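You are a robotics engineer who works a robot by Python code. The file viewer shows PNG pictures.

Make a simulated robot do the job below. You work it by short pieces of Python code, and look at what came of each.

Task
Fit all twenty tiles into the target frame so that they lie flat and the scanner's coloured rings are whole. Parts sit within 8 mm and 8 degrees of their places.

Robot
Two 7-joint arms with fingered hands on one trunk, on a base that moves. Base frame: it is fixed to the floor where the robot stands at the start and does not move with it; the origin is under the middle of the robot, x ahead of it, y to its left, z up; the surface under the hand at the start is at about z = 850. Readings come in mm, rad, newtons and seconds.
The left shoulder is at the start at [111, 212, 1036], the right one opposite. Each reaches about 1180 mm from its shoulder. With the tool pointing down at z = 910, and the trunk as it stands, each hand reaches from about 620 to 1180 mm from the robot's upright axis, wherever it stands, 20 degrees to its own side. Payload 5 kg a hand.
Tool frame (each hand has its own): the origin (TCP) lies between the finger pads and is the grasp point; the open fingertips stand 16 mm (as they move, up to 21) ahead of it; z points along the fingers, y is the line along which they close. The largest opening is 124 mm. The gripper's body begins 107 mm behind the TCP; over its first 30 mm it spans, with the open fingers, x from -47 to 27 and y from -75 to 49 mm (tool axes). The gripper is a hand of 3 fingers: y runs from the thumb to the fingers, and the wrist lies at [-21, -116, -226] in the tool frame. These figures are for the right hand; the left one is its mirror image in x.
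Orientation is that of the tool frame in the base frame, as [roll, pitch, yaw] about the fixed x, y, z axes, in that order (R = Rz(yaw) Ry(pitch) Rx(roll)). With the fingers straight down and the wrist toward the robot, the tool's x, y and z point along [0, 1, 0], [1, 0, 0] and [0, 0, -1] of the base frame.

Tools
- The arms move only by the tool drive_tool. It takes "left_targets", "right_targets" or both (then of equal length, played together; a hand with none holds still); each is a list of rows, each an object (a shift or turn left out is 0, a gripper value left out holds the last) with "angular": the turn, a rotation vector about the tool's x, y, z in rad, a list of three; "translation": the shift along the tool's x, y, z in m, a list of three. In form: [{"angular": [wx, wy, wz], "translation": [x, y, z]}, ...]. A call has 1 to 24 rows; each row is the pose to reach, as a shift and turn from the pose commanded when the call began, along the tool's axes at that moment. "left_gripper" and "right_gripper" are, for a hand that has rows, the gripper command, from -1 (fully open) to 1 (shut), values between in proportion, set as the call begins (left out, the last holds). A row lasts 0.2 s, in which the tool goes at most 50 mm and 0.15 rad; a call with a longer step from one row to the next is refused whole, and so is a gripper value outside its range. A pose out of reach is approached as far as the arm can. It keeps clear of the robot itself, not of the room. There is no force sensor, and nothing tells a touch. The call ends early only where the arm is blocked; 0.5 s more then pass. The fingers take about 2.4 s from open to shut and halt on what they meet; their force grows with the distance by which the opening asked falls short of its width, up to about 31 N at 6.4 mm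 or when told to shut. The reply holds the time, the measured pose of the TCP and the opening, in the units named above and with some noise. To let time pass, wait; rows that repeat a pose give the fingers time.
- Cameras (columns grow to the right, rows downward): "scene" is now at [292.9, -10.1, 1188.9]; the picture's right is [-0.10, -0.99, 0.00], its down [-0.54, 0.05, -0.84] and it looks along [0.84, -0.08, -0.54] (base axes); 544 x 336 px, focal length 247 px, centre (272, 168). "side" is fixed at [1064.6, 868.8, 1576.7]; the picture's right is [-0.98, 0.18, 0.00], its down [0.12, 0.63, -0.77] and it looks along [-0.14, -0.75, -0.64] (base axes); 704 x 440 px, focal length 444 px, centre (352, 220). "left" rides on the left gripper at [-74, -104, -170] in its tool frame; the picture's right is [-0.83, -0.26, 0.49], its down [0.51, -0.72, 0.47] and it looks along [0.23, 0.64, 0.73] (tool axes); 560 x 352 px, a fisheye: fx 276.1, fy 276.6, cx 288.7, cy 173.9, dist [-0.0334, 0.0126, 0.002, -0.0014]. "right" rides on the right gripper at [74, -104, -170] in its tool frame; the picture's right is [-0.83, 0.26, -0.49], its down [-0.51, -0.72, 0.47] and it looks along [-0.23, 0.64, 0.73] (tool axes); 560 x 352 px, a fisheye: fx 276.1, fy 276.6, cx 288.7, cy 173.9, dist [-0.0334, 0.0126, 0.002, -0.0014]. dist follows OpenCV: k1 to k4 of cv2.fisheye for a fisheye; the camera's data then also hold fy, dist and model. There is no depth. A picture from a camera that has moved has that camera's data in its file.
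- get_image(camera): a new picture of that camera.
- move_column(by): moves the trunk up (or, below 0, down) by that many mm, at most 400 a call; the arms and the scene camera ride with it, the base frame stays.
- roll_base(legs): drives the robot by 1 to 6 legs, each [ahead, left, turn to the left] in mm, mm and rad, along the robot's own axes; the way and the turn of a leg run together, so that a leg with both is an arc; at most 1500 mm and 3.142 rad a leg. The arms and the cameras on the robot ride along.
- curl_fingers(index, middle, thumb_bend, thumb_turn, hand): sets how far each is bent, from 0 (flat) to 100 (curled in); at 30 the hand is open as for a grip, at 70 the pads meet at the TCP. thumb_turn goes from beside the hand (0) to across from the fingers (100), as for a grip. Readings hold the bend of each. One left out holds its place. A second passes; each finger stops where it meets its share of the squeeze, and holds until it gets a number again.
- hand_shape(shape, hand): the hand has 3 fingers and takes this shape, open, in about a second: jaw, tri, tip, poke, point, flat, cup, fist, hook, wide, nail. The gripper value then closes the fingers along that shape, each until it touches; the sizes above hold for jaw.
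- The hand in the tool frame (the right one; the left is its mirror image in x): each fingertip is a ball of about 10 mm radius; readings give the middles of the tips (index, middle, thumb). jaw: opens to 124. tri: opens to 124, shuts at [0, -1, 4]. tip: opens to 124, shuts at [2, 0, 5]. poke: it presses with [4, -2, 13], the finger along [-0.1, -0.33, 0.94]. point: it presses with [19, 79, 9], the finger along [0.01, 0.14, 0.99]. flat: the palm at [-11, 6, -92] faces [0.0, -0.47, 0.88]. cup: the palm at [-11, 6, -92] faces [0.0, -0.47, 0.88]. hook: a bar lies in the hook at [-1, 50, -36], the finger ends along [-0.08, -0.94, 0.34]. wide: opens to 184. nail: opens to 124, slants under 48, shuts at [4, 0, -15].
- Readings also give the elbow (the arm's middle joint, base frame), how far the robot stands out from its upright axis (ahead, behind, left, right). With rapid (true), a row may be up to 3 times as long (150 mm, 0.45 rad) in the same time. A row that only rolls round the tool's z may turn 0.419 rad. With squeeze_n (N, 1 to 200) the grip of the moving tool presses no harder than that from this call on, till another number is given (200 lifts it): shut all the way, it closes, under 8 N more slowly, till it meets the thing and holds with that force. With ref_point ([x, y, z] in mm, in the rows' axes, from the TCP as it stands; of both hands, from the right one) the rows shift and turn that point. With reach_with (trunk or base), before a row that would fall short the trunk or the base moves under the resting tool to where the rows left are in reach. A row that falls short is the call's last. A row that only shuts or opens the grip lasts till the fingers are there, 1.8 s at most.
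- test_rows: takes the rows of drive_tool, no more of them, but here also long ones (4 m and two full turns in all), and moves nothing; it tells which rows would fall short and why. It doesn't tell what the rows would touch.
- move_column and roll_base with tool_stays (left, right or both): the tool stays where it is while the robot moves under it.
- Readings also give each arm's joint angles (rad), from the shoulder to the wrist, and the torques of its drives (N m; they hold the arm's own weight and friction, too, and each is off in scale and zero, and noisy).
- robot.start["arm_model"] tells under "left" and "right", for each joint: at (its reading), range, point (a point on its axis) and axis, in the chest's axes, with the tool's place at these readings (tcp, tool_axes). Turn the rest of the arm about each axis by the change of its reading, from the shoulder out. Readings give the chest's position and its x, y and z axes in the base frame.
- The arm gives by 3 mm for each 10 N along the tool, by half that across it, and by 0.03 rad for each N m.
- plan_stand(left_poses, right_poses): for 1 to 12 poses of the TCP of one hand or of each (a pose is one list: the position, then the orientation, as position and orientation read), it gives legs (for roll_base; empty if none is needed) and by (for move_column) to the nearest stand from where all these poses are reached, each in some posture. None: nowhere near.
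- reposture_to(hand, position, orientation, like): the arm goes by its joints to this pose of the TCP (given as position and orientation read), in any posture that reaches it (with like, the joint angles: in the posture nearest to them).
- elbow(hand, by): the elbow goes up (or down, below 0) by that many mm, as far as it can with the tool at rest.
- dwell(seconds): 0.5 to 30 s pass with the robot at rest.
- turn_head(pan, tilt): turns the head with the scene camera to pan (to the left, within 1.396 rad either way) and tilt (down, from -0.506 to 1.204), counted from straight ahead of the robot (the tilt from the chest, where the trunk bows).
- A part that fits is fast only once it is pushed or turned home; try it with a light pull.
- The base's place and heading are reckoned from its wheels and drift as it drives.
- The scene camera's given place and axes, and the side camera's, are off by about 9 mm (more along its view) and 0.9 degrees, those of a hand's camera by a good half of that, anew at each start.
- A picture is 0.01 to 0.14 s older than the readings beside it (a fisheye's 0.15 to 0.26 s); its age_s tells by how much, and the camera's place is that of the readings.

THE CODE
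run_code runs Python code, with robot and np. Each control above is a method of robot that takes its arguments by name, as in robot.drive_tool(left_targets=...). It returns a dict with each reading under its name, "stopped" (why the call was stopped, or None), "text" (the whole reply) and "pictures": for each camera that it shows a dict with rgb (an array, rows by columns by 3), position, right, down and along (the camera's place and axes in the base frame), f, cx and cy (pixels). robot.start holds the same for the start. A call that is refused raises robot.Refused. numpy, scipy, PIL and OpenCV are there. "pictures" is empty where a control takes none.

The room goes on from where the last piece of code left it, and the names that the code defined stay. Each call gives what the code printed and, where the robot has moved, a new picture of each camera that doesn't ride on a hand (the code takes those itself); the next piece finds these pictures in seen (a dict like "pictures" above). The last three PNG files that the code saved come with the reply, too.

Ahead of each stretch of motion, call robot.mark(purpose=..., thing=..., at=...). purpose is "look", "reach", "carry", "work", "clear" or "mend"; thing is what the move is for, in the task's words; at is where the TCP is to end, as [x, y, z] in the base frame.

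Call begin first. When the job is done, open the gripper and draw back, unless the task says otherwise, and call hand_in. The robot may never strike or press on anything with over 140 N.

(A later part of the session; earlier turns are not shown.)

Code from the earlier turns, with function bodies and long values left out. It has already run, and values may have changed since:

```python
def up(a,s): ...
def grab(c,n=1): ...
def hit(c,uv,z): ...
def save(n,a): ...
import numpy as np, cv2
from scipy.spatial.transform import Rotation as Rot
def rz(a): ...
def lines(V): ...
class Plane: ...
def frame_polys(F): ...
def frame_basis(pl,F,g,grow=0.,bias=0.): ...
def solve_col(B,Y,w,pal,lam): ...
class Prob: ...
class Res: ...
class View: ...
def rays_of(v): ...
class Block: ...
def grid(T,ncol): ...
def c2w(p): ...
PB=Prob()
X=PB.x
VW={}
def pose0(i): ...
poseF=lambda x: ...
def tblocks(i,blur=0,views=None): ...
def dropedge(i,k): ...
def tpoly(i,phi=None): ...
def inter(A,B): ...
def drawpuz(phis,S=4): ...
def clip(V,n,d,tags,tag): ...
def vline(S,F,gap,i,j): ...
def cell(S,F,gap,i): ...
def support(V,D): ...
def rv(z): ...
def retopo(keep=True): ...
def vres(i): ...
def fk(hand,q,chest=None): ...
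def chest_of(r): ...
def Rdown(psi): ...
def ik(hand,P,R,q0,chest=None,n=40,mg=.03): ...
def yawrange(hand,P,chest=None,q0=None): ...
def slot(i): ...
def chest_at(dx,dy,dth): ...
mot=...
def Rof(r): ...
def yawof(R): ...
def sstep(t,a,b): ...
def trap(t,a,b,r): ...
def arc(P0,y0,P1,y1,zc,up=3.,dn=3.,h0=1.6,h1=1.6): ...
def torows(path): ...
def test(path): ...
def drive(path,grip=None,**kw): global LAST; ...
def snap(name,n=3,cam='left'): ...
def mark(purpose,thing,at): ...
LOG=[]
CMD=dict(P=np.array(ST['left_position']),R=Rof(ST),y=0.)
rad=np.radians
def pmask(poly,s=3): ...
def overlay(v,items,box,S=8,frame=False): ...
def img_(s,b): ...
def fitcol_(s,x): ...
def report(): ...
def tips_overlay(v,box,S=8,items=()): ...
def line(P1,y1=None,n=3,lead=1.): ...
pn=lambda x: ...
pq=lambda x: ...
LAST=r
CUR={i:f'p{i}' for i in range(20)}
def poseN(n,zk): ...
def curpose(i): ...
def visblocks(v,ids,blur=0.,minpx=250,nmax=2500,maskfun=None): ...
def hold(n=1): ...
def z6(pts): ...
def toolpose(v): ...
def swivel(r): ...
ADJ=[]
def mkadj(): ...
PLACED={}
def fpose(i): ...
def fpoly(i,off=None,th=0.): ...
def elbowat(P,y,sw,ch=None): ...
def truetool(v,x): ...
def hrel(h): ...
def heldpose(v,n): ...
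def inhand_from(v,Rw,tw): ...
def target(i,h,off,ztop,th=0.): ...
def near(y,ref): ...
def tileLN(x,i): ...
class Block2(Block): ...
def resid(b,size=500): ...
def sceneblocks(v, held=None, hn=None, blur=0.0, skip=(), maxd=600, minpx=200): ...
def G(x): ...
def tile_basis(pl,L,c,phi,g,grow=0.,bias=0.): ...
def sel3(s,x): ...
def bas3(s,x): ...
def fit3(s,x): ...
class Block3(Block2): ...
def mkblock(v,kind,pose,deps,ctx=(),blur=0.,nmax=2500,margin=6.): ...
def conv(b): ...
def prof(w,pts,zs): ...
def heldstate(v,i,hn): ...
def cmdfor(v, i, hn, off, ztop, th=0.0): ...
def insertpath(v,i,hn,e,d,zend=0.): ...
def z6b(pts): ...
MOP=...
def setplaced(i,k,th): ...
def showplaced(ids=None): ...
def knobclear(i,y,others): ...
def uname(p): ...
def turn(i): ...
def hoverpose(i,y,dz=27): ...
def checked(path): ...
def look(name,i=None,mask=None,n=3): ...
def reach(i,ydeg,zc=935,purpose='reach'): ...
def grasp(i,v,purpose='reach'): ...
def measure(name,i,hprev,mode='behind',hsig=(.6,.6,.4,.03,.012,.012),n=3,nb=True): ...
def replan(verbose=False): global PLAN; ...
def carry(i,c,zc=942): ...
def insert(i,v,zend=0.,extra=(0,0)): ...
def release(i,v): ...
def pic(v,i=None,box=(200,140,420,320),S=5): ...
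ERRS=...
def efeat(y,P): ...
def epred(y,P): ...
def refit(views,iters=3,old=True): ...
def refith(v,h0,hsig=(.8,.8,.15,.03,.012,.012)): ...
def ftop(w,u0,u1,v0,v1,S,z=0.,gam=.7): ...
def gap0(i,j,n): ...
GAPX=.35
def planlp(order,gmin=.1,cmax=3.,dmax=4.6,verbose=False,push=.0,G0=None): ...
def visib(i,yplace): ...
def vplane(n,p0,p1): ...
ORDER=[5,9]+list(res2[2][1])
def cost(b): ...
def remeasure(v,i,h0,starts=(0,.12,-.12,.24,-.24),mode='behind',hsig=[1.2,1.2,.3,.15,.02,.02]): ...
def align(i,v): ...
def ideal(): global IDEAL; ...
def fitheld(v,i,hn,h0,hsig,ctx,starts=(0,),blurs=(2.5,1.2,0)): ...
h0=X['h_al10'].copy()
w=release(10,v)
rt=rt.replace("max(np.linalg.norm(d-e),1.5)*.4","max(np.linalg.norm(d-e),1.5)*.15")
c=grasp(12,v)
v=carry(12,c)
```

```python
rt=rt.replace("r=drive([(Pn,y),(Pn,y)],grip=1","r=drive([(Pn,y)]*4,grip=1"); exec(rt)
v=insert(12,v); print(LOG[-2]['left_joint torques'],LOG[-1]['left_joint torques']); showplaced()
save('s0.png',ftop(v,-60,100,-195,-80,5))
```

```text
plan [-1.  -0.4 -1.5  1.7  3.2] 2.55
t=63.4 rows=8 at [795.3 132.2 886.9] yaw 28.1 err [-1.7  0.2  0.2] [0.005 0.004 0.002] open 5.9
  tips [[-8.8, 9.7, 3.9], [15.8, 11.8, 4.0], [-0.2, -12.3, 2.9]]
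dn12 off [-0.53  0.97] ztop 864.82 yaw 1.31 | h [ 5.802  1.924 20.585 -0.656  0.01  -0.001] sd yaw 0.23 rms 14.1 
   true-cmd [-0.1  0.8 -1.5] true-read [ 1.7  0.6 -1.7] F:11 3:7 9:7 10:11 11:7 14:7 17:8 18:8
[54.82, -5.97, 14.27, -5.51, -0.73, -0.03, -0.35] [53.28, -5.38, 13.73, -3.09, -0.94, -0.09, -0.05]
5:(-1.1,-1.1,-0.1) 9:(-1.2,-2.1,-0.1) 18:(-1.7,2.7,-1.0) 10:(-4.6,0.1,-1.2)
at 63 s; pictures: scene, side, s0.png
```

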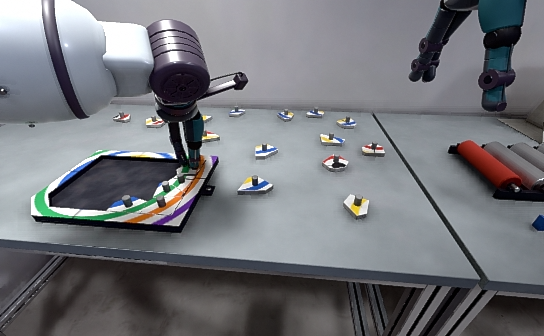

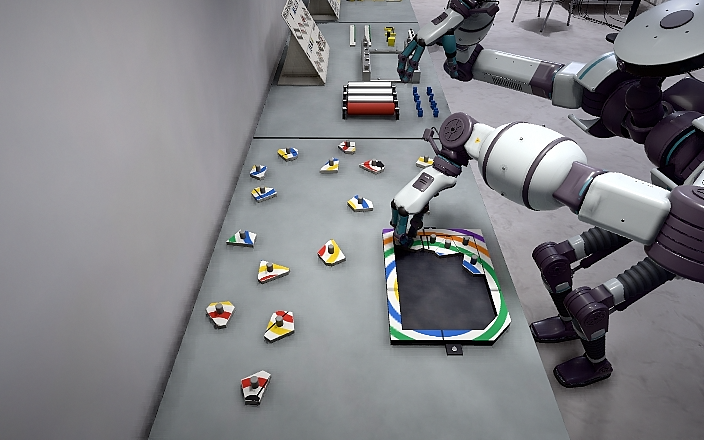

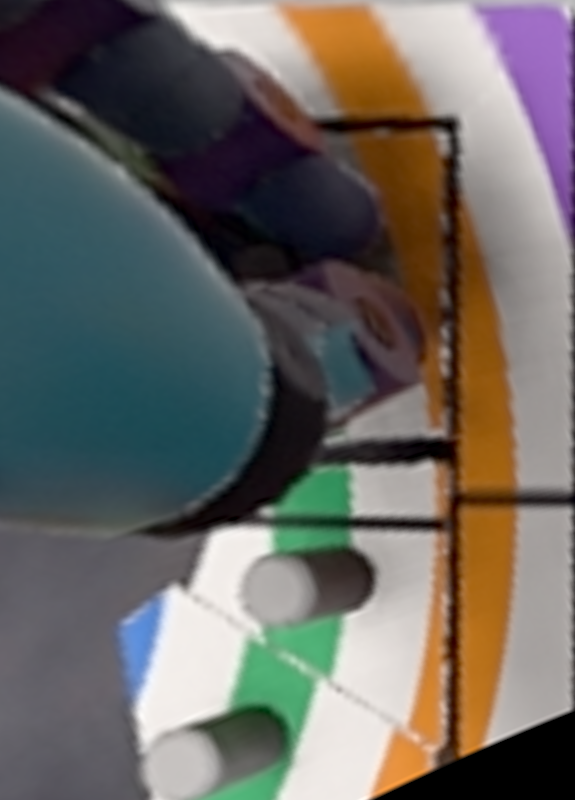

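```python
w=release(12,v)
ys=list(range(-105,106,15)); print('          ',' '.join(f'{y:7d}' for y in ys))
for n,i in enumerate(ORDER):
    if i in PLACED: continue
    print(f'{i:2d} t{np.degrees(turn(i)):5.0f}  ',' '.join(f'{knobclear(i,rad(y),ORDER[:n]):3.0f}/{visib(i,rad(y)):.1f}' for y in ys))
YAW={7:-82,4:42,8:-10,19:-125,6:-20,14:30,17:60,1:45,0:35,15:-80,11:-80,16:0,2:-20,3:-30,13:-75}
CHN=chest_of(LAST); qn=LAST['left_joint angles']
def margin(P,y,ch,q):
    # follow from the last posture in small steps; report success and least joint margin
    p0,R0,_,_=fk('left',q,ch); y0=margin.y; ok=True
    for s_ in np.linspace(0,1,7)[1:]: q,ok=ik('left',p0+(P-p0)*s_,Rdown(y0+(y-y0)*s_),q,ch,25)
    margin.y=y; return q,ok
for dx,dy,dth in [(100,-130,0),(130,-150,0),(160,-150,0),(100,-130,-.18),(130,-130,-.18),(110,-170,-.18)]:
    ch=(rz(dth)@CHN[0],rz(dth)@CHN[1]+[dx,dy,0]); q=np.array(qn); margin.y=CMD['y']+dth; bad=[]; el=[]
    for i in ORDER:
        if i in PLACED: continue
        for tag,P,y in (('g',hoverpose(i,rad(YAW[i]),0),rad(YAW[i])),('h',np.r_[slot(i),942],rad(YAW[i])+turn(i)),('p',np.r_[slot(i),885],rad(YAW[i])+turn(i))):
            q,ok=margin(P,y,ch,q)
            if not ok: bad.append(f'{i}{tag}')
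            el.append((round(q[3],2),i))
    print((dx,dy,dth),fk('left',q,ch)[3][1].round(),bad,min(el),max(el),'right hand',(rz(dth)@LAST['right_position']+[dx,dy,0]).round())
cs=VW['side0'].camera(X); print('things on next table (as if on its top)',hit(cs,np.array([[343,118],[398,118],[343,85],[415,118],[438,90],[365,80],[420,82],[280,85],[327,85]]),847).round())
```

```text
t=64.6 rows=1 at [795.3 132.2 886.9] yaw 28.1 err [-1.2  0.2 -0.3] [0.005 0.004 0.002] open 20.5
rel12 true-cmd [-0.5  1.  -0.9] true-read [ 0.7  0.8 -0.6] rms F:12 1:10 2:9 3:7 4:8 9:7 10:12 11:7 12:17 14:7 17:8 18:8 elbow [483.8, 489.0, 1151.8]
5:(-1.1,-1.1,-0.1) 9:(-1.2,-2.1,-0.1) 18:(-1.7,2.7,-1.0) 10:(-4.6,0.1,-1.2) 12:(-1.0,0.7,0.6)
              -105     -90     -75     -60     -45     -30     -15       0      15      30      45      60      75      90     105
 7 t  105     3/0.4   6/0.6   1/0.6   2/0.6   6/0.6   7/0.6   9/0.7  13/0.5  19/0.4  16/0.4  10/0.4   5/0.4   3/0.4   4/0.7   8/0.7
 4 t  -83     7/0.4   5/0.4   9/0.4  12/0.5  16/0.4  22/0.4  27/0.5  22/0.5  16/0.5  11/0.5   8/0.4   8/0.4  10/0.5  15/0.4  20/0.4
 8 t   63    16/0.4  15/0.4  12/0.6   9/0.5   6/0.5   8/0.5  10/0.5   6/0.5   8/0.6  12/0.6  15/0.5  18/0.4  20/0.4  24/0.4  20/0.4
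19 t  160     2/0.6   7/0.6   1/0.5   1/0.5   5/0.8   8/0.7  13/0.6  11/0.4   8/0.4   9/0.5  11/0.7   6/0.7   3/0.7   3/1.0   7/0.9
 6 t   56    10/0.3   6/0.3   5/0.4   9/0.4   7/0.4   5/0.4   8/0.4  12/0.7  16/0.6  21/0.4  27/0.4  22/0.4  17/0.4  11/0.5   8/0.5
14 t  -52    16/0.4  15/0.3  13/0.3  15/0.3  19/0.4  23/0.4  28/0.4  34/0.6  30/0.5  24/0.5  19/0.4  16/0.4  15/0.4  17/0.5  21/0.5
17 t  -97     9/0.8  12/0.7  16/0.6  21/0.4  27/0.4  25/0.4  19/0.4  13/0.4  10/0.4   9/0.4  10/0.5  15/0.4  20/0.4  26/0.4  32/0.4
 1 t -119    18/0.5  17/0.5  18/0.5  16/0.5  13/0.6  14/0.6  17/0.6  21/0.4  22/0.4  22/0.4  19/0.4  16/0.4  14/0.4  17/0.9  15/0.8
 0 t  -65    -1/0.5  -2/1.1   1/0.9   6/0.7  12/0.5  18/0.5  15/0.5   9/0.5   5/0.5   2/0.5   1/0.6  -2/0.6  -4/0.5   2/0.5  -1/0.5
15 t  101     7/0.5   7/0.5   4/0.5   3/0.6   6/0.9  10/0.8  16/0.6  18/0.4  21/0.4  20/0.4  15/0.4   9/0.4   5/0.4   2/0.4   1/0.6
11 t  153    22/0.3  22/0.3  19/0.3  21/0.4  19/0.5  15/0.4  13/0.4  14/0.4  17/0.4  22/0.5  26/0.5  23/0.5  22/0.3  23/0.3  21/0.3
16 t   -1    12/0.6  11/0.6  13/0.5  14/0.5  11/0.6  12/0.6  16/0.6  15/0.5  17/0.4  16/0.4  14/0.4  15/0.4  19/0.4  15/0.4  13/0.4
 2 t   38     8/0.4  12/0.4  16/0.4  14/0.3  12/0.3  12/0.4  15/0.4  15/0.4  11/0.4   9/0.4  10/0.4  14/0.6  20/0.6  16/0.6  13/0.3
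 3 t  112     6/0.4  10/0.4  14/0.5  19/0.6  25/0.4  21/0.3  15/0.3  10/0.3   6/0.4   6/0.4   8/0.7  12/0.7  18/0.5  24/0.4  27/0.3
13 t  115     3/0.6   6/0.5   7/0.5   3/0.5   5/0.5   9/0.4  13/0.4  11/0.4  11/0.3  14/0.4  17/0.4  11/0.4   7/0.4   5/0.4   7/0.8
(100, -130, 0) [ 210.   82. 1033.] ['7g', '7h', '7p', '4g', '4h', '4p', '8g', '8h', '8p', '19g', '19h', '19p', '6g', '6h', '6p', '14g', '14h', '14p', '17g', '17h', '17p', '1g', '1h', '1p', '0g', '0h', '0p', '15g', '15h', '15p', '11g', '11h', '11p', '16g', '16h', '16p', '2g', '2h', '2p', '3g', '3h', '3p', '13g', '13h', '13p'] (np.float64(0.06), 0) (np.float64(0.06), 19) right hand [ 730. -418. 1087.]
(130, -150, 0) [ 240.   62. 1033.] [] (np.float64(0.42), 7) (np.float64(2.43), 7) right hand [ 760. -438. 1087.]
(160, -150, 0) [ 270.   62. 1033.] ['7p'] (np.float64(0.72), 7) (np.float64(2.48), 7) right hand [ 790. -438. 1087.]
(100, -130, -0.18) [ 247.   59. 1033.] ['3h'] (np.float64(0.51), 7) (np.float64(2.44), 7) right hand [ 668. -526. 1087.]
(130, -130, -0.18) [ 277.   59. 1033.] ['7p', '11h', '3h'] (np.float64(0.77), 7) (np.float64(2.48), 7) right hand [ 698. -526. 1087.]
(110, -170, -0.18) [ 257.   19. 1033.] ['11h', '3h'] (np.float64(0.68), 7) (np.float64(2.43), 7) right hand [ 678. -566. 1087.]
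things on next table (as if on its top) [[ 834. -536.  847.]
 [ 645. -502.  847.]
 [ 787. -814.  847.]
 [ 586. -491.  847.]
 [ 429. -702.  847.]
 [ 690. -848.  847.]
 [ 475. -789.  847.]
 [1034. -858.  847.]
 [ 850. -825.  847.]]
at 65 s; pictures: scene, side
```

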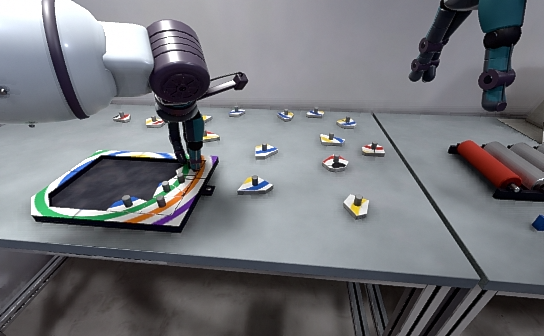

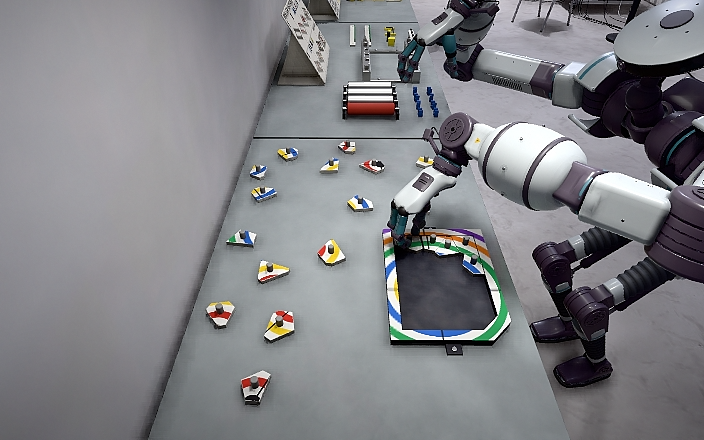

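```python
YAW={7:-77,4:42,8:-10,19:-125,6:-20,14:30,17:60,1:48,0:38,15:-80,11:-100,16:10,2:-30,3:-45,13:-75}
for dx,dy,dth in [(77,-147,-.3),(90,-155,-.25),(85,-175,-.25),(95,-175,-.25),(75,-175,-.3)]:
    ch=(rz(dth)@CHN[0],rz(dth)@CHN[1]+[dx,dy,0]); q=np.array(qn); margin.y=CMD['y']+dth; bad=[]; el=[]
    for i in ORDER:
        if i in PLACED: continue
        for tag,P,y in (('g',hoverpose(i,rad(YAW[i]),0),rad(YAW[i])),('h',np.r_[slot(i),942],rad(YAW[i])+turn(i)),('p',np.r_[slot(i),885],rad(YAW[i])+turn(i))):
            q,ok=margin(P,y,ch,q)
            if not ok: bad.append(f'{i}{tag}')
            el.append((float(round(q[3],2)),i))
    el.sort(); print((dx,dy,dth),fk('left',q,ch)[3][1].round(),bad,el[:3],el[-4:],'right hand',(rz(dth)@LAST['right_position']+[dx,dy,0]).round(),(rz(dth)@LAST['right_elbow']+[dx,dy,0]).round())
rr=grab('right',2); save('s0.png',np.hstack([up(rr['rgb'],2)[:700],up(VW['side0'].raw[0:140,320:460],5)]))
```

```text
(77, -147, -0.3) [ 245.   23. 1033.] ['8h'] [(0.58, 1), (0.66, 7), (0.73, 0)] [(2.37, 19), (2.38, 6), (2.38, 7), (2.41, 7)] right hand [ 594. -608. 1087.] [ 271. -838. 1003.]
(90, -155, -0.25) [ 250.   24. 1033.] [] [(0.62, 1), (0.7, 7), (0.76, 0)] [(2.38, 19), (2.39, 6), (2.39, 7), (2.42, 7)] right hand [ 629. -590. 1087.] [ 318. -836. 1003.]
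(85, -175, -0.25) [ 245.    4. 1033.] [] [(0.53, 1), (0.66, 0), (0.68, 7)] [(2.35, 6), (2.35, 19), (2.36, 7), (2.39, 7)] right hand [ 624. -610. 1087.] [ 313. -856. 1003.]
(95, -175, -0.25) [ 255.    4. 1033.] [] [(0.63, 1), (0.73, 0), (0.76, 7)] [(2.37, 17), (2.37, 19), (2.38, 7), (2.41, 7)] right hand [ 634. -610. 1087.] [ 323. -856. 1003.]
(75, -175, -0.3) [ 243.   -5. 1033.] [] [(0.49, 1), (0.62, 0), (0.68, 7)] [(2.34, 6), (2.35, 7), (2.35, 17), (2.38, 7)] right hand [ 592. -636. 1087.] [ 269. -866. 1003.]
at 65 s; pictures: s0.png
```

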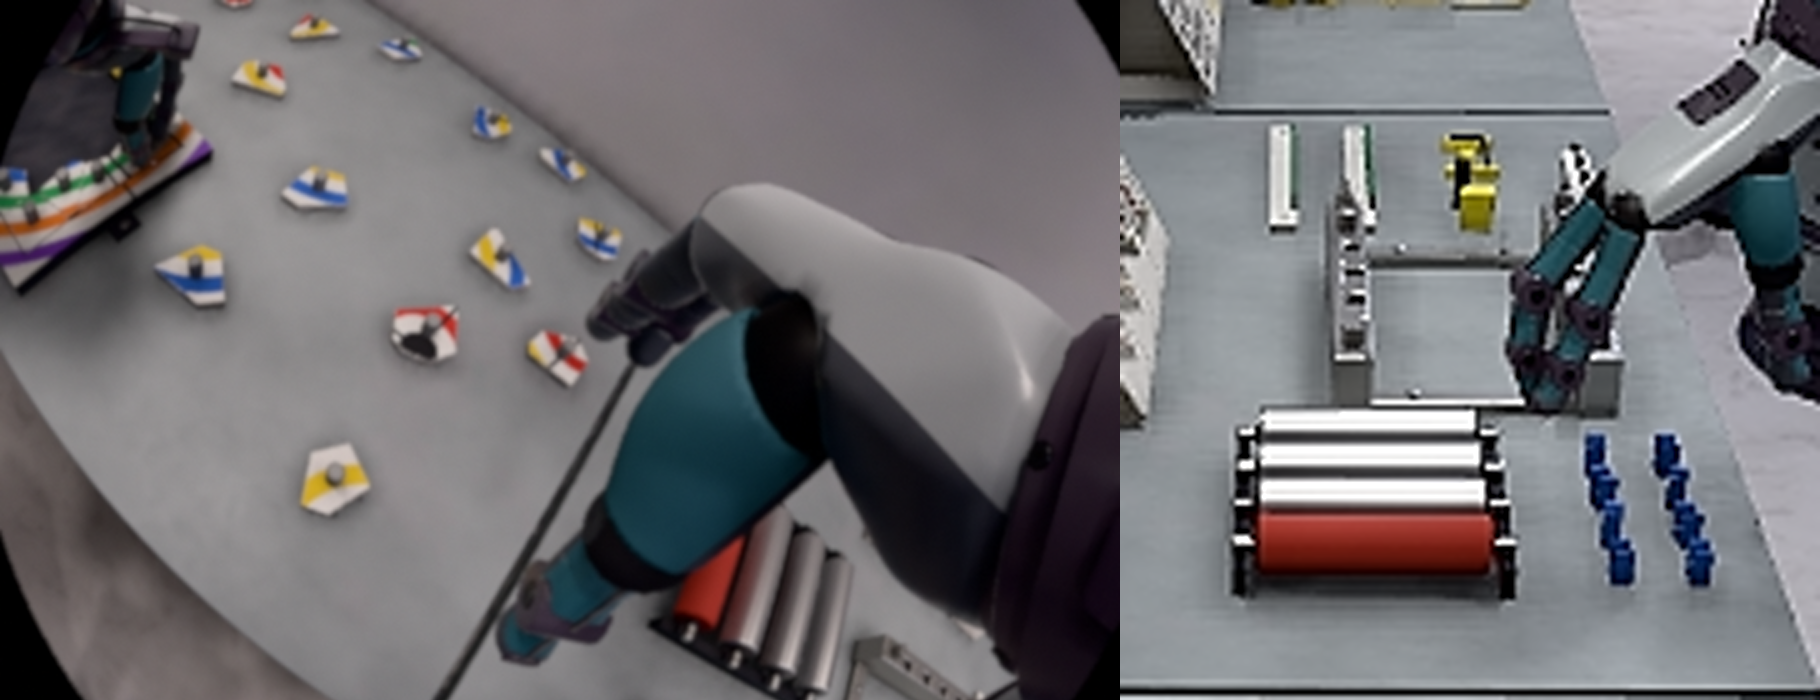

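```python
P=CMD['P']+[0,0,58]
mark('clear','draw back from tile 12',P); r0=drive(line(P,n=3))
mark('reach','knob of tile 7 (base moves to bring the far tiles in reach)',[886,-249,P[2]])
r1=robot.roll_base(legs=[[106.,-160.,-0.26]]); print(r1['text']); LAST=r1
b0,b1=np.array(r0['robot x, y, heading']),np.array(r1['robot x, y, heading']); dth=b1[2]-b0[2]; print(b0,b1)
CMD['P']=rz(dth)@(CMD['P']-[b0[0],b0[1],0])+[b1[0],b1[1],0]; CMD['y']+=dth; CMD['R']=Rdown(CMD['y'])
print(CMD['P'],np.degrees(CMD['y']),np.array(r1['left_position'])-CMD['P'],np.degrees(yawof(Rof(r1))))
v=snap('base1'); v.mask&=MOP; PB.prior['v_base1']=(np.zeros(6),np.array([15,15,15,.03,.03,.03]))
for bl in (5,2.5,0):
    sb,_=sceneblocks(v,blur=bl); print(PB.solve(sb,['v_base1'],6),X['v_base1'],[b.kind for b in sb])
R,t=truetool(v,X); Rr,tr=toolpose(v); print(t-tr,Rot.from_matrix(R@Rr.T).as_rotvec(),t-CMD['P'],Rot.from_matrix(R@CMD['R'].T).as_rotvec())
```

```text
t=65.7 rows=3 at [795.3 132.2 944.9] yaw 28.1 err [-2.   0.8 -0.2] [0.005 0.004 0.002] open 21.3
clock: 68.3
left_position: [887.1, -251.8, 944.7]
left_orientation: [-3.141, 0.0, 1.799]
left_opening: 21.3
left_shape: jaw
left_bend: [64.0, 64.0, 63.0, 100.0]
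left_fingertips: [[-8.9, 19.5, 4.4], [16.3, 19.6, 5.4], [0.5, -20.4, 3.0]]
left_joint angles: [2.658, 0.689, -1.772, 1.892, 1.241, -1.593, 1.66]
left_joint torques: [52.98, -6.95, 13.76, -5.66, -0.78, 0.03, -0.34]
left_elbow: [672.5, 175.9, 1177.4]
right_position: [622.4, -615.8, 1088.3]
right_orientation: [3.142, 0.0, 1.308]
right_opening: 123.7
right_shape: jaw
right_bend: [30.0, 30.0, 30.0, 97.0]
right_fingertips: [[8.6, 70.7, 4.4], [-15.9, 72.2, 5.3], [-0.4, -71.6, 1.3]]
right_joint angles: [2.049, 0.981, -0.557, 2.147, -1.82, 2.005, -2.262]
right_joint torques: [37.1, 3.87, 6.93, -3.93, -0.77, -1.25, -0.08]
right_elbow: [313.8, -855.7, 998.1]
trunk travel left (down, up): [-217.0, 346.0]
robot x, y, heading: [88.0, -172.2, -0.264]
stands out: [852.0, 303.0, 571.0, 695.0]
chest position: [181.1, -199.5, 1039.6]
chest axes: [[0.7499, -0.2008, -0.6304], [0.2586, 0.966, -0.0002], [0.609, -0.1629, 0.7763]]
head pan, tilt: [-0.101, 0.571]
[-0.3   -1.8    0.005] [  88.    -172.2     -0.264]
[ 890.629 -254.475  944.894] 12.638131199136243 [-3.529  2.675 -0.194] 13.075107344035095
4.554152203919891 [-3.788  1.446  4.018 -0.002 -0.004 -0.004] ['F', 7, 8, 12, 13, 14, 15, 16]
4.9192887650317685 [-4.822  0.418  3.902 -0.006 -0.002 -0.004] ['F', 6, 7, 8, 12, 13, 14, 15, 16]
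9.285703369332076 [-4.811  1.003  3.47  -0.004 -0.002 -0.005] ['F', 6, 7, 8, 12, 13, 14, 15, 16]
[ 0.754  6.203 -0.789] [-0.001  0.001  0.006] [-2.596  9.793 -0.278] [-0.    -0.     0.015]
at 68 s; pictures: scene, side
```

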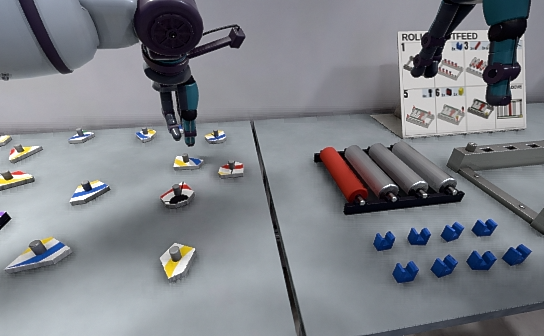

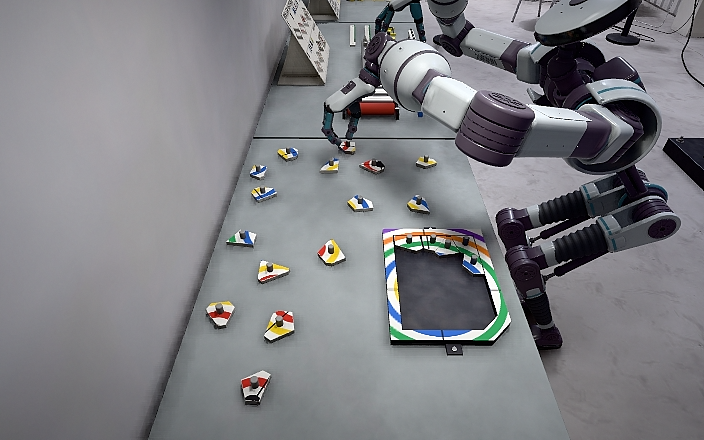

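```python
ODO_R=rz(.005); ODO_t=tr+np.r_[(t-tr)[:2]-epred(rad(13),t)[:2]*0,0]-ODO_R@tr
def odo(p): return ODO_R@np.array(p)+ODO_t
CMD['P']=odo([888.8,-253.1,944.9]); CMD['y']=rad(13.06)+.005; CMD['R']=Rdown(CMD['y'])
mot2=mot.replace("e=np.array(r['left_position'])-CMD['P']; er=Rot.from_matrix(Rof(r)@CMD['R'].T)","r['left_position']=odo(r['left_position']); e=r['left_position']-CMD['P']; er=Rot.from_matrix(ODO_R@Rof(r)@CMD['R'].T)")
mot2=mot2.replace("VW[name]=v; v.read=LAST","VW[name]=v; v.read=LAST\n    if cam!='side': v.c['R']=ODO_R@v.c['R']; v.c['t']=odo(v.c['t'])")
exec(mot2)
print(truetool(v,X)[1]-CMD['P'])
ERRS[:]=ERRS[::2]+[(CMD['y'],CMD['P'][:2],truetool(v,X)[1]-CMD['P'])]
mark('look','the frame and tiles',CMD['P']); robot.turn_head(pan=0.8,tilt=0.6)
P=hoverpose(7,rad(-77)); print(test([(np.r_[P[:2],935],rad(-77)),(P,rad(-77)),(P-[0,0,27],rad(-77)),(P+[0,0,35],rad(-77)),(np.r_[slot(7),942],rad(28)),(np.r_[slot(7),885],rad(28))]))
v=reach(7,-77); print(LAST['stands out'],LAST['left_joint angles'])
save('s1.png',pic(v,7,(0,0,560,352),2))
```

```text
[-1.532  2.207 -0.284]
every row is in reach
left fingertips at the last pose, as now bent (base frame): [[736.0, 208.0, 880.0], [725.0, 230.0, 880.0], [697.0, 197.0, 882.0]]
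t=73.3 rows=16 at [1133.8 -235.6  907.5] yaw -77.0 err [-2.   2.  -2.4] [ 0.001  0.002 -0.001] open 21.3
hov7 true-cmd [-3.6  2.6 -0.8] true-read [-1.5  0.6  1.7] rms 6:7 7:9 8:8 13:8 15:10 elbow [726.3, 53.7, 1064.7]
[1083.0, 303.0, 476.0, 695.0] [2.33, 0.447, -1.433, 0.684, 1.97, -1.306, -0.876]
at 73 s; pictures: scene, side, s1.png
```

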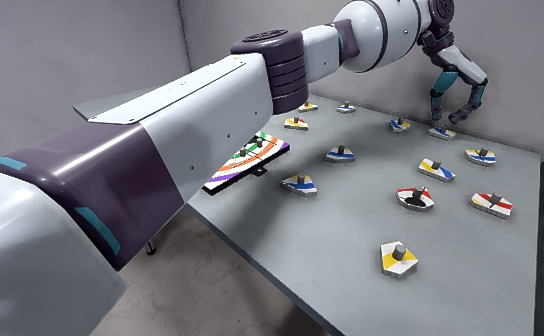

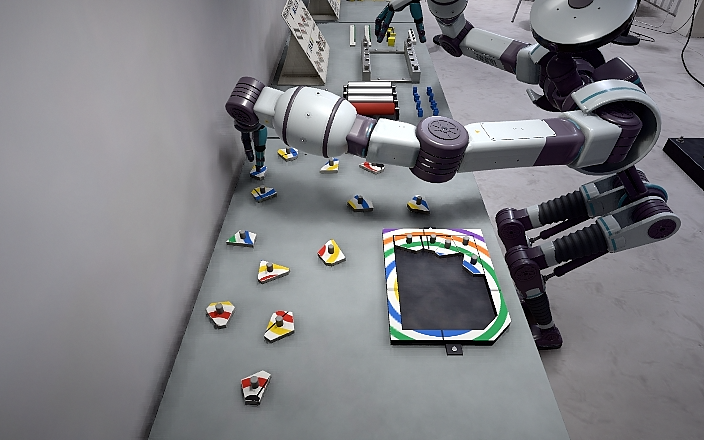

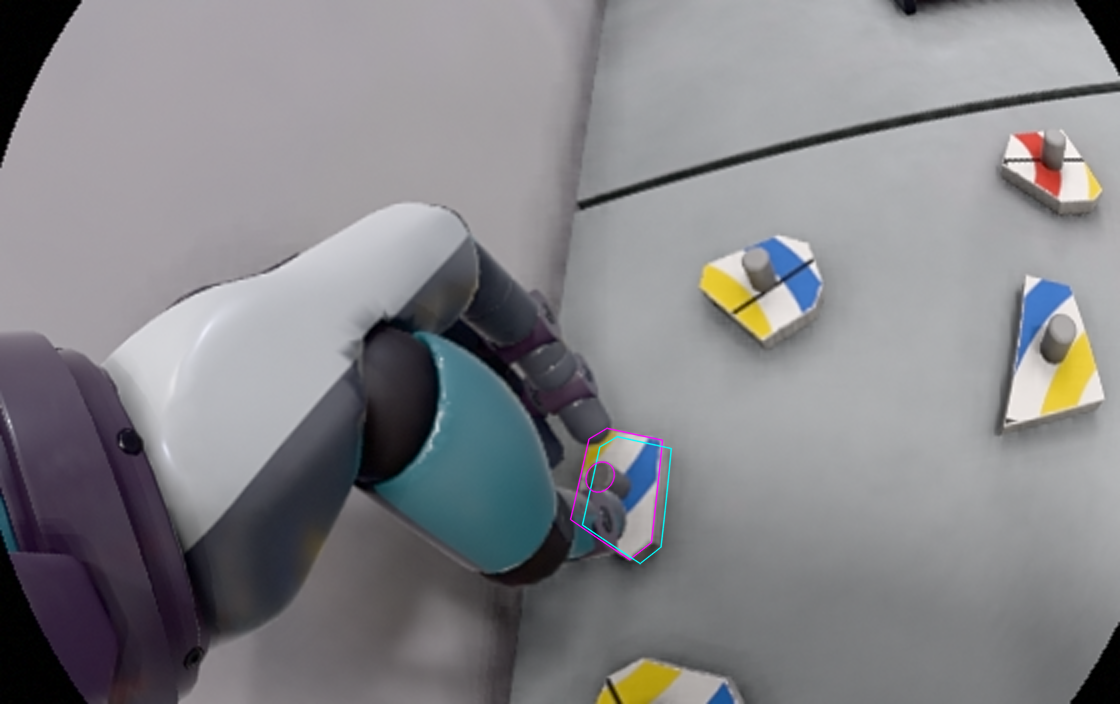

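```python
c=grasp(7,v)
v=carry(7,c); showplaced()
save('s1.png',pic(v,7,S=4)); save('s2.png',np.vstack([resid(c.hb,250),resid(v.hb,250)]))
```

```text
t=74.7 rows=5 at [1133.6 -239.4  880.4] yaw -77.0 err [-0.4  0.4  0.4] [0.001 0.002 0.001] open 21.3
pre7 true-cmd [-2.7  1.2  0.3] true-read [-2.3  0.9 -0.1] rms 6:7 7:13 8:8 13:8 15:10 elbow [729.1, 55.0, 1052.4]
  knob in tool [ 3.2  0.1 22.1]
t=76.0 rows=4 at [1132.9 -238.5  880.4] yaw -77.0 err [-0.4  1.5  0.6] [0.001 0.002 0.001] open 4.9
  tips [[-8.1, 10.5, 4.4], [15.1, 10.2, 5.1], [-0.7, -14.1, 3.5]]
  in hand [ 3.456 -0.157 22.246 -0.685  0.01  -0.011] sd [0.072 0.089 0.098 0.004 0.006 0.007] turned 0.0 rms 11.9
  plan [-1.1  1.6  3.6  6.4  3.2] least clearance to come 2.29
t=80.3 rows=20 at [721.2 212.1 905.9] yaw 28.4 err [-4.6  1.8  0.2] [ 0.004  0.003 -0.001] open 2.4
  tips [[-8.1, 10.5, 4.4], [16.2, 8.6, 5.3], [-0.2, -11.8, 3.3]] elbow [310.3, 475.7, 1004.2]
ov7 off [-1.1   9.31] ztop 883.73 yaw -1.72 | h [ 4.248  1.281 22.456 -0.715  0.02  -0.003] sd yaw 0.26 rms 18.9 
   true-cmd [-4.3  4.3  0.3] true-read [0.3 2.6 0.1] F:8 5:11 9:12 10:8 11:7 12:8 14:7 17:7 18:9
5:(-1.0,-0.8,0.1) 9:(-1.1,-1.7,0.0) 18:(-1.6,2.8,-1.0) 10:(-4.5,0.1,-1.2) 12:(-0.8,0.3,0.7)
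at 80 s; pictures: scene, side, s1.png, s2.png
```

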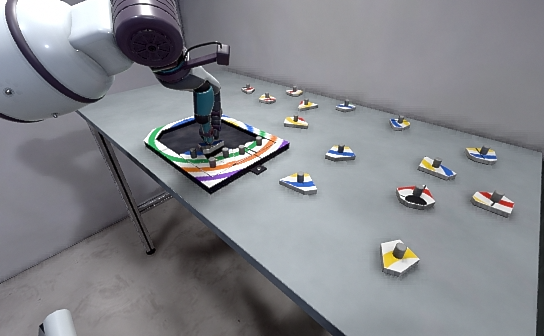

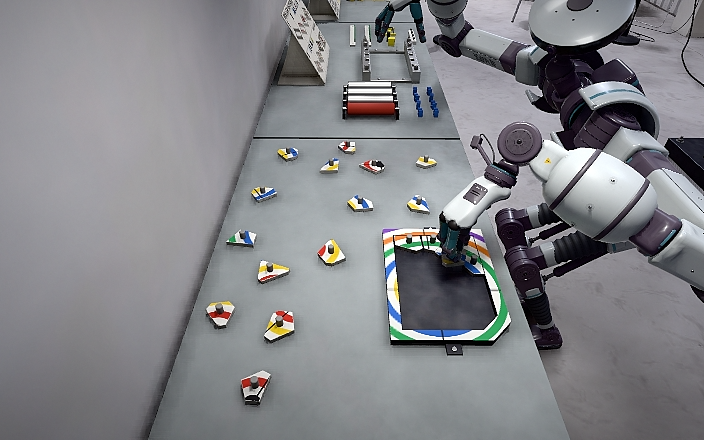

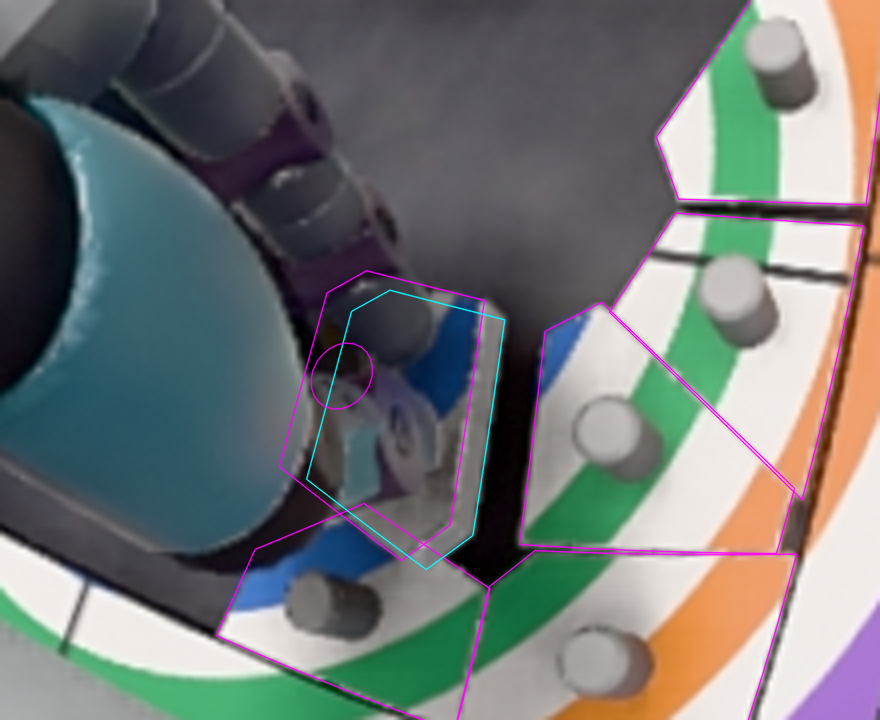

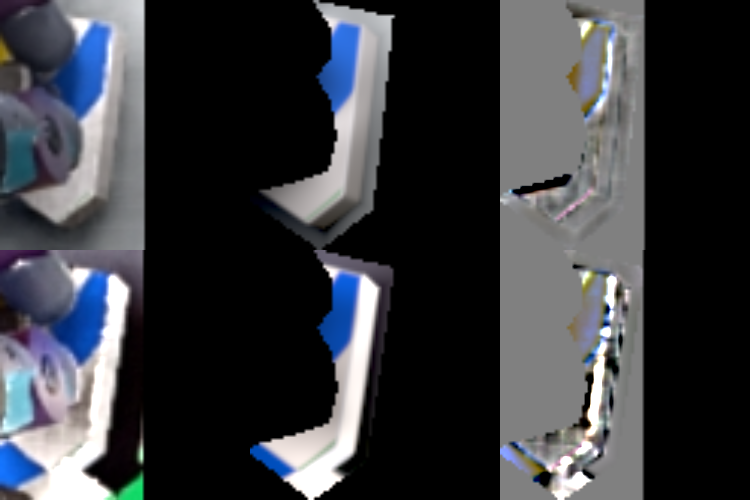

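```python
print(LAST['left_joint angles'],LAST['chest position'])
v=align(7,v); print(LAST['left_joint angles'],LAST['chest position'])
```

```text
[2.543, 1.791, -1.506, 2.382, 1.147, -1.679, 1.244] [182.5, -200.2, 1032.9]
t=81.0 rows=3 at [725.3 208.4 902.1] yaw 30.2 err [-2.2  1.2  0.1] [-0.     0.003  0.001] open 2.1
  tips [[-9.3, 9.6, 4.8], [16.2, 8.6, 5.3], [-0.2, -11.8, 3.3]] plan [-1.2  1.6  3.6  6.4  3.2]
al7 off [2.77 6.37] ztop 880.44 yaw -1.01 | h [ 4.432  1.375 22.525 -0.723  0.016 -0.017] sd yaw 0.31 rms 18.1 
   true-cmd [-5.1  4.2  0.8] true-read [-3.   2.9  0.8] F:8 5:11 9:13 10:8 11:7 12:8 14:7 17:7 18:11
[2.529, 1.766, -1.513, 2.379, 1.129, -1.691, 1.297] [182.9, -200.2, 1032.8]
at 81 s; pictures: scene, side
```

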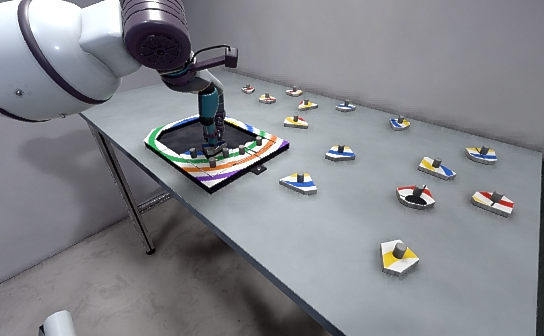

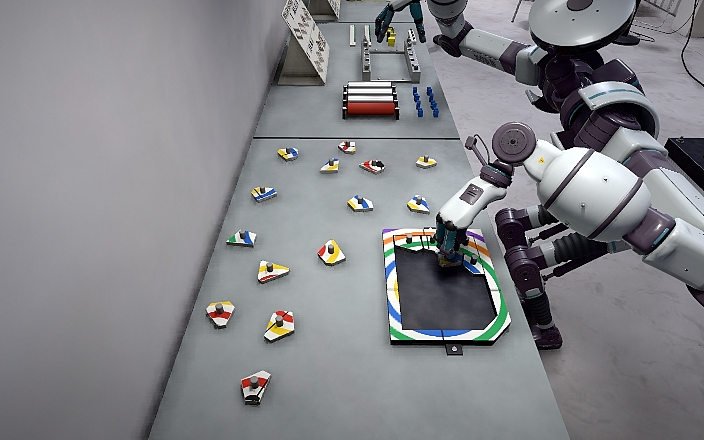

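```python
def insert2(i,v,**k):
    w=insert(i,v,**k)
    # neighbours may have been pushed: refit them with a wide prior, then the held tile again
    fr=[CUR[b.kind] for b in w.sb if b.kind in PLACED and np.linalg.norm(slot(b.kind)-slot(i))<125]
    for f in fr: PB.prior[f]=(X[f].copy(),np.array([1.5,1.5,.015]))
    for bl in (1.5,0):
        sb=sceneblocks(w,i,w.hn,bl,maxd=480)[0]; PB.solve([b for b in sb if b.kind in PLACED and CUR[b.kind] in fr],fr,4)
    w.sb=sceneblocks(w,i,w.hn,0,maxd=480)[0]; h0=X[v.hn].copy(); h0[4:]=0
    w.hb=fitheld(w,i,w.hn,h0,np.array([.7,.7,.5,.025,.01,.01]),[('F',poseF,'level')]+[(j,curpose(j),'level') for j in PLACED],(0,),(.8,0))
    o,z,a=heldstate(w,i,w.hn); print('  -> off',o.round(1),'z',round(z-X['zf'][0],1),'yaw',round(np.degrees(a),1),'h',X[w.hn],'torque change',(np.array(LOG[-1]['left_joint torques'])-LOG[-2]['left_joint torques']).round(1)); showplaced(); return w
def around(w,i,S=4,H=75):
    k=-X[f'c{i}']; return ftop(w,k[0]-H,k[0]+H,k[1]-H,k[1]+H,S)
v=insert2(7,v)
save('s0.png',ftop(v,-125,60,-185,-50,5))
```

```text
plan [-1.2  1.6  3.5  6.4  3.2] 2.3
t=82.8 rows=7 at [719.7 202.1 886.1] yaw 31.2 err [-1.3  1.8  1.6] [0.002 0.001 0.002] open 2.6
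  tips [[-8.4, 10.7, 4.1], [16.2, 8.6, 5.3], [-0.2, -11.8, 3.3]]
dn7 off [ 1.22 -1.39] ztop 863.68 yaw -0.22 | h [ 4.24   1.293 22.695 -0.738  0.001 -0.001] sd yaw 0.41 rms 21.5 
   true-cmd [-2.4  3.4  0.2] true-read [-1.1  1.6 -1.3] F:8 5:13 9:12 10:14 11:7 12:9 14:7 17:7 18:17
  -> off [ 1.2 -1.4] z -0.8 yaw -0.3 h [ 4.279  1.284 22.718 -0.739 -0.002 -0.002] torque change [-1.1 -0.3 -1.3  2.5  0.5  0.4  0.1]
5:(-0.8,-0.8,0.4) 9:(-1.2,-1.7,-0.0) 18:(-1.8,-1.0,0.2) 10:(-2.6,-1.1,0.1) 12:(-0.7,0.2,0.7)
at 83 s; pictures: scene, side, s0.png
```

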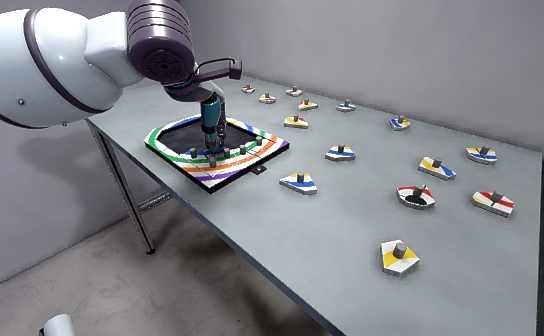

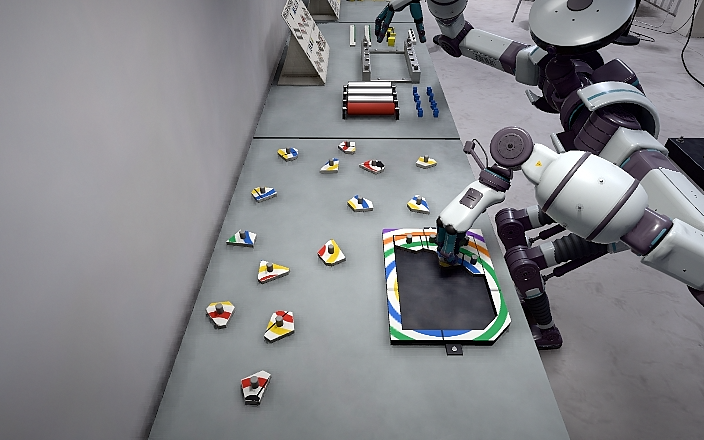

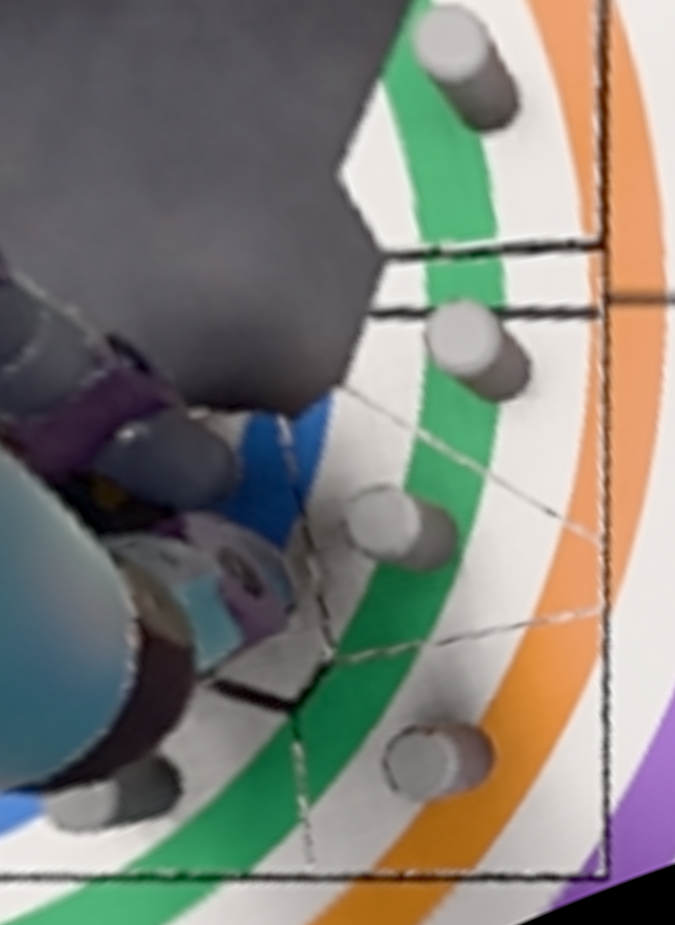

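```python
def seat(i,v,d=None,gain=1.):
    o,z,a=heldstate(v,i,v.hn); d=IDEAL[i][:2] if d is None else np.array(d); q=o+(d-o)*gain
    path=[cmdfor(v,i,v.hn,o+(q-o)*s_,z,a*(1-s_)) for s_ in (.6,1,1)]; mark('carry',f'slide tile {i} home',path[-1][0]); drive(path)
    w=measure(f'st{i}',i,v.hn,'level'); showplaced(); return w
def gaps(i,v=None):
    if v is None: A=fpoly(i)
    else: o,z,a=heldstate(v,i,v.hn); A=fpoly(i,o,a)
    out={}
    for p,q,n in ADJ:
        if i not in(p,q): continue
        j=q if p==i else p; n=n if p==i else -n
        if j>=100: out[j]=float(round(lines(frame_polys(X['F']))[1][j-100]-(A@n).max()-2,1))
        elif j in PLACED: out[j]=float(round((fpoly(j)@n).min()-(A@n).max()+GAPX,1))
    return out
print(gaps(7,v)); v=seat(7,v,[-1.6,-1.4]); print(gaps(7,v))
save('s0.png',around(v,7))
```

```text
{5: 1.7, 18: -0.2, 9: 2.9}
t=83.4 rows=3 at [717.  202.6 886.1] yaw 31.5 err [-2.2  2.2  1.2] [ 0.003 -0.    -0.005] open 2.8
st7 off [-1.07 -1.56] ztop 863.39 yaw -0.27 | h [ 4.134  1.399 22.731 -0.739 -0.003 -0.003] sd yaw 0.34 rms 17.8 
   true-cmd [-2.1  3.2 -0. ] true-read [ 0.1  1.  -1.2] F:8 5:13 9:13 10:10 11:7 12:8 14:7 17:7 18:10
5:(-0.8,-0.8,0.3) 9:(-1.2,-1.6,-0.0) 18:(-1.8,-1.1,0.4) 10:(-2.6,-1.1,0.0) 12:(-0.7,0.2,0.7)
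{5: 0.2, 18: 0.1, 9: 0.8}
at 83 s; pictures: scene, side, s0.png
```

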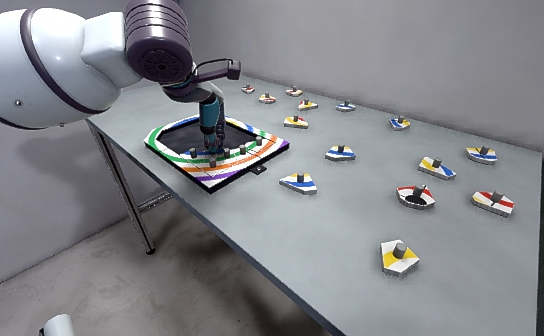

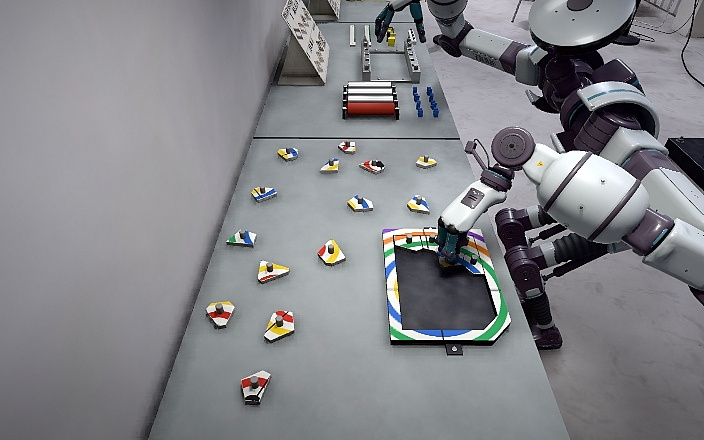

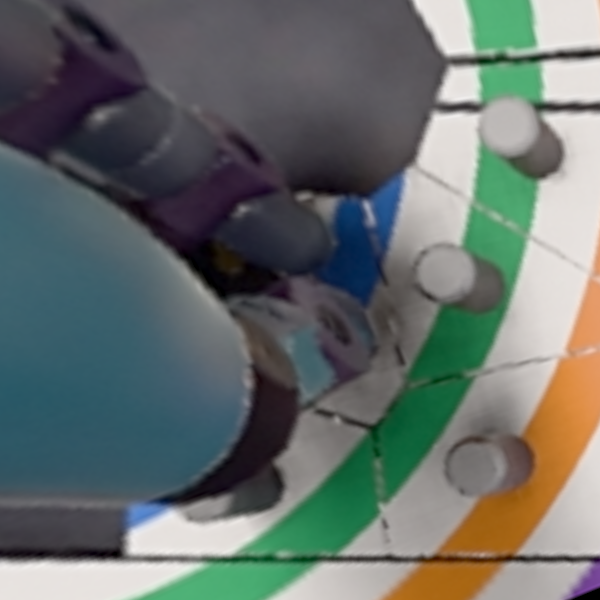

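```python
def prof2(t,a,b,r0,r1):
    T=b-a; k=min(1,T/(r0+r1)); u=np.linspace(0,T,400); vel=np.minimum(sstep(u,0,r0*k),1-sstep(u,T-r1*k,T)); s_=np.cumsum(vel); s_=(s_-s_[0])/(s_[-1]-s_[0]); return np.interp(t-a,u,s_)
def arc(P0,y0,P1,y1,zc,up=3.,dn=3.,h0=1.6,h1=1.6):
    P0=np.array(P0,float); P1=np.array(P1,float)
    for n in range(6,60):
        t=np.arange(n+1.); h=prof2(t,h0*.85,n-h1*.5,2.6,4.5); hy=prof2(t,h0*.6,n-h1*.6,2.,3.)
        P=P0+(P1-P0)*h[:,None]; P[:,2]=P0[2]+(zc-P0[2])*sstep(t,0,min(up,n))+(P1[2]-zc)*sstep(t,max(n-dn,0),n); y=y0+(y1-y0)*hy
        if np.linalg.norm(np.diff(P,axis=0),axis=1).max()<48.5 and np.abs(np.diff(y)).max()<.148: break
    return list(zip(P[1:],y[1:]))
for P,y in arc([1175,47,880],.7,[815,180,904],-.7,942,h0=1.5,h1=1.6): print(P.round(),round(np.degrees(y)),end='; ')
print()
w=release(7,v)
v=reach(4,42)
c=grasp(4,v)
v=carry(4,c); showplaced()
save('s1.png',pic(v,4,S=4)); save('s2.png',np.vstack([resid(c.hb,250),resid(v.hb,250)]))
```

```text
[1175.   47.  896.] 40; [1173.   48.  926.] 38; [1153.   55.  942.] 31; [1113.   70.  942.] 23; [1070.   86.  942.] 14; [1027.  102.  942.] 6; [984. 118. 942.] -2; [941. 133. 942.] -11; [898. 149. 942.] -19; [859. 164. 942.] -27; [832. 174. 942.] -35; [818. 179. 932.] -39; [815. 180. 914.] -40; [815. 180. 904.] -40; 
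t=84.8 rows=1 at [717.  202.6 886.1] yaw 31.5 err [-3.3  0.7 -1. ] [-0.     0.003 -0.002] open 21.7
rel7 true-cmd [-3.5  2.9 -0.2] true-read [-0.3  2.1  0.8] rms F:8 2:9 5:13 7:19 9:12 10:9 11:7 12:9 14:7 17:7 18:13 elbow [318.5, 476.9, 1008.2]
5:(-0.8,-0.8,0.3) 9:(-1.2,-1.6,-0.0) 18:(-1.8,-1.1,0.4) 10:(-2.6,-1.1,0.0) 12:(-0.7,0.2,0.7) 7:(-1.2,-1.9,-0.5)
t=88.7 rows=17 at [1178.7   38.4  907.7] yaw 42.0 err [-1.7 -0.3 -0.9] [-0.    -0.003  0.002] open 21.9
hov4 true-cmd [-2.3  3.8 -1. ] true-read [-0.6  4.1 -0.2] rms 3:7 4:14 6:11 elbow [694.1, 182.9, 1080.8]
t=89.8 rows=5 at [1180.5   39.3  880.6] yaw 42.0 err [-1.5  2.2  1.5] [-0.001 -0.003  0.   ] open 21.9
pre4 true-cmd [-2.7  4.2  2.6] true-read [-1.2  2.   1.1] rms 3:6 4:14 6:10 elbow [691.5, 189.2, 1065.6]
  knob in tool [ 3.2  1.4 24.6]
t=91.7 rows=4 at [1180.5   39.3  880.6] yaw 42.0 err [-1.4  2.2  1.4] [-0.001 -0.003  0.   ] open 3.5
  tips [[-8.0, 8.4, 4.7], [16.3, 9.6, 4.8], [-0.2, -14.4, 2.8]]
  in hand [ 4.67  -0.036 22.871  0.475  0.007  0.004] sd [0.083 0.099 0.099 0.003 0.006 0.006] turned -2.6 rms 20.1
  plan [ 0.7 -1.6 -1.4  3.4  3.2] least clearance to come 2.87
t=94.9 rows=15 at [813.8 180.1 906.6] yaw -38.0 err [-0.1 -1.9 -1.1] [-0.004  0.002  0.005] open 2.8
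  tips [[-7.7, 8.0, 4.8], [16.3, 9.6, 4.8], [0.7, -13.1, 2.9]] elbow [361.7, 468.1, 1025.0]
ov4 off [-2.06  3.58] ztop 883.98 yaw 2.94 | h [ 5.643 -0.134 23.316  0.522  0.048  0.026] sd yaw 0.13 rms 15.8 
   true-cmd [-2.1  0.1  0.7] true-read [-2.   2.   1.8] F:8 5:10 7:10 9:9 10:8 12:9 14:7 16:11 17:7 18:9
5:(-1.1,-0.8,0.2) 9:(-1.2,-1.6,-0.8) 18:(-1.8,-1.2,0.0) 10:(-2.6,-1.2,0.1) 12:(-0.8,-0.1,0.7) 7:(-1.3,-2.3,-0.3)
at 95 s; pictures: scene, side, s1.png, s2.png
```

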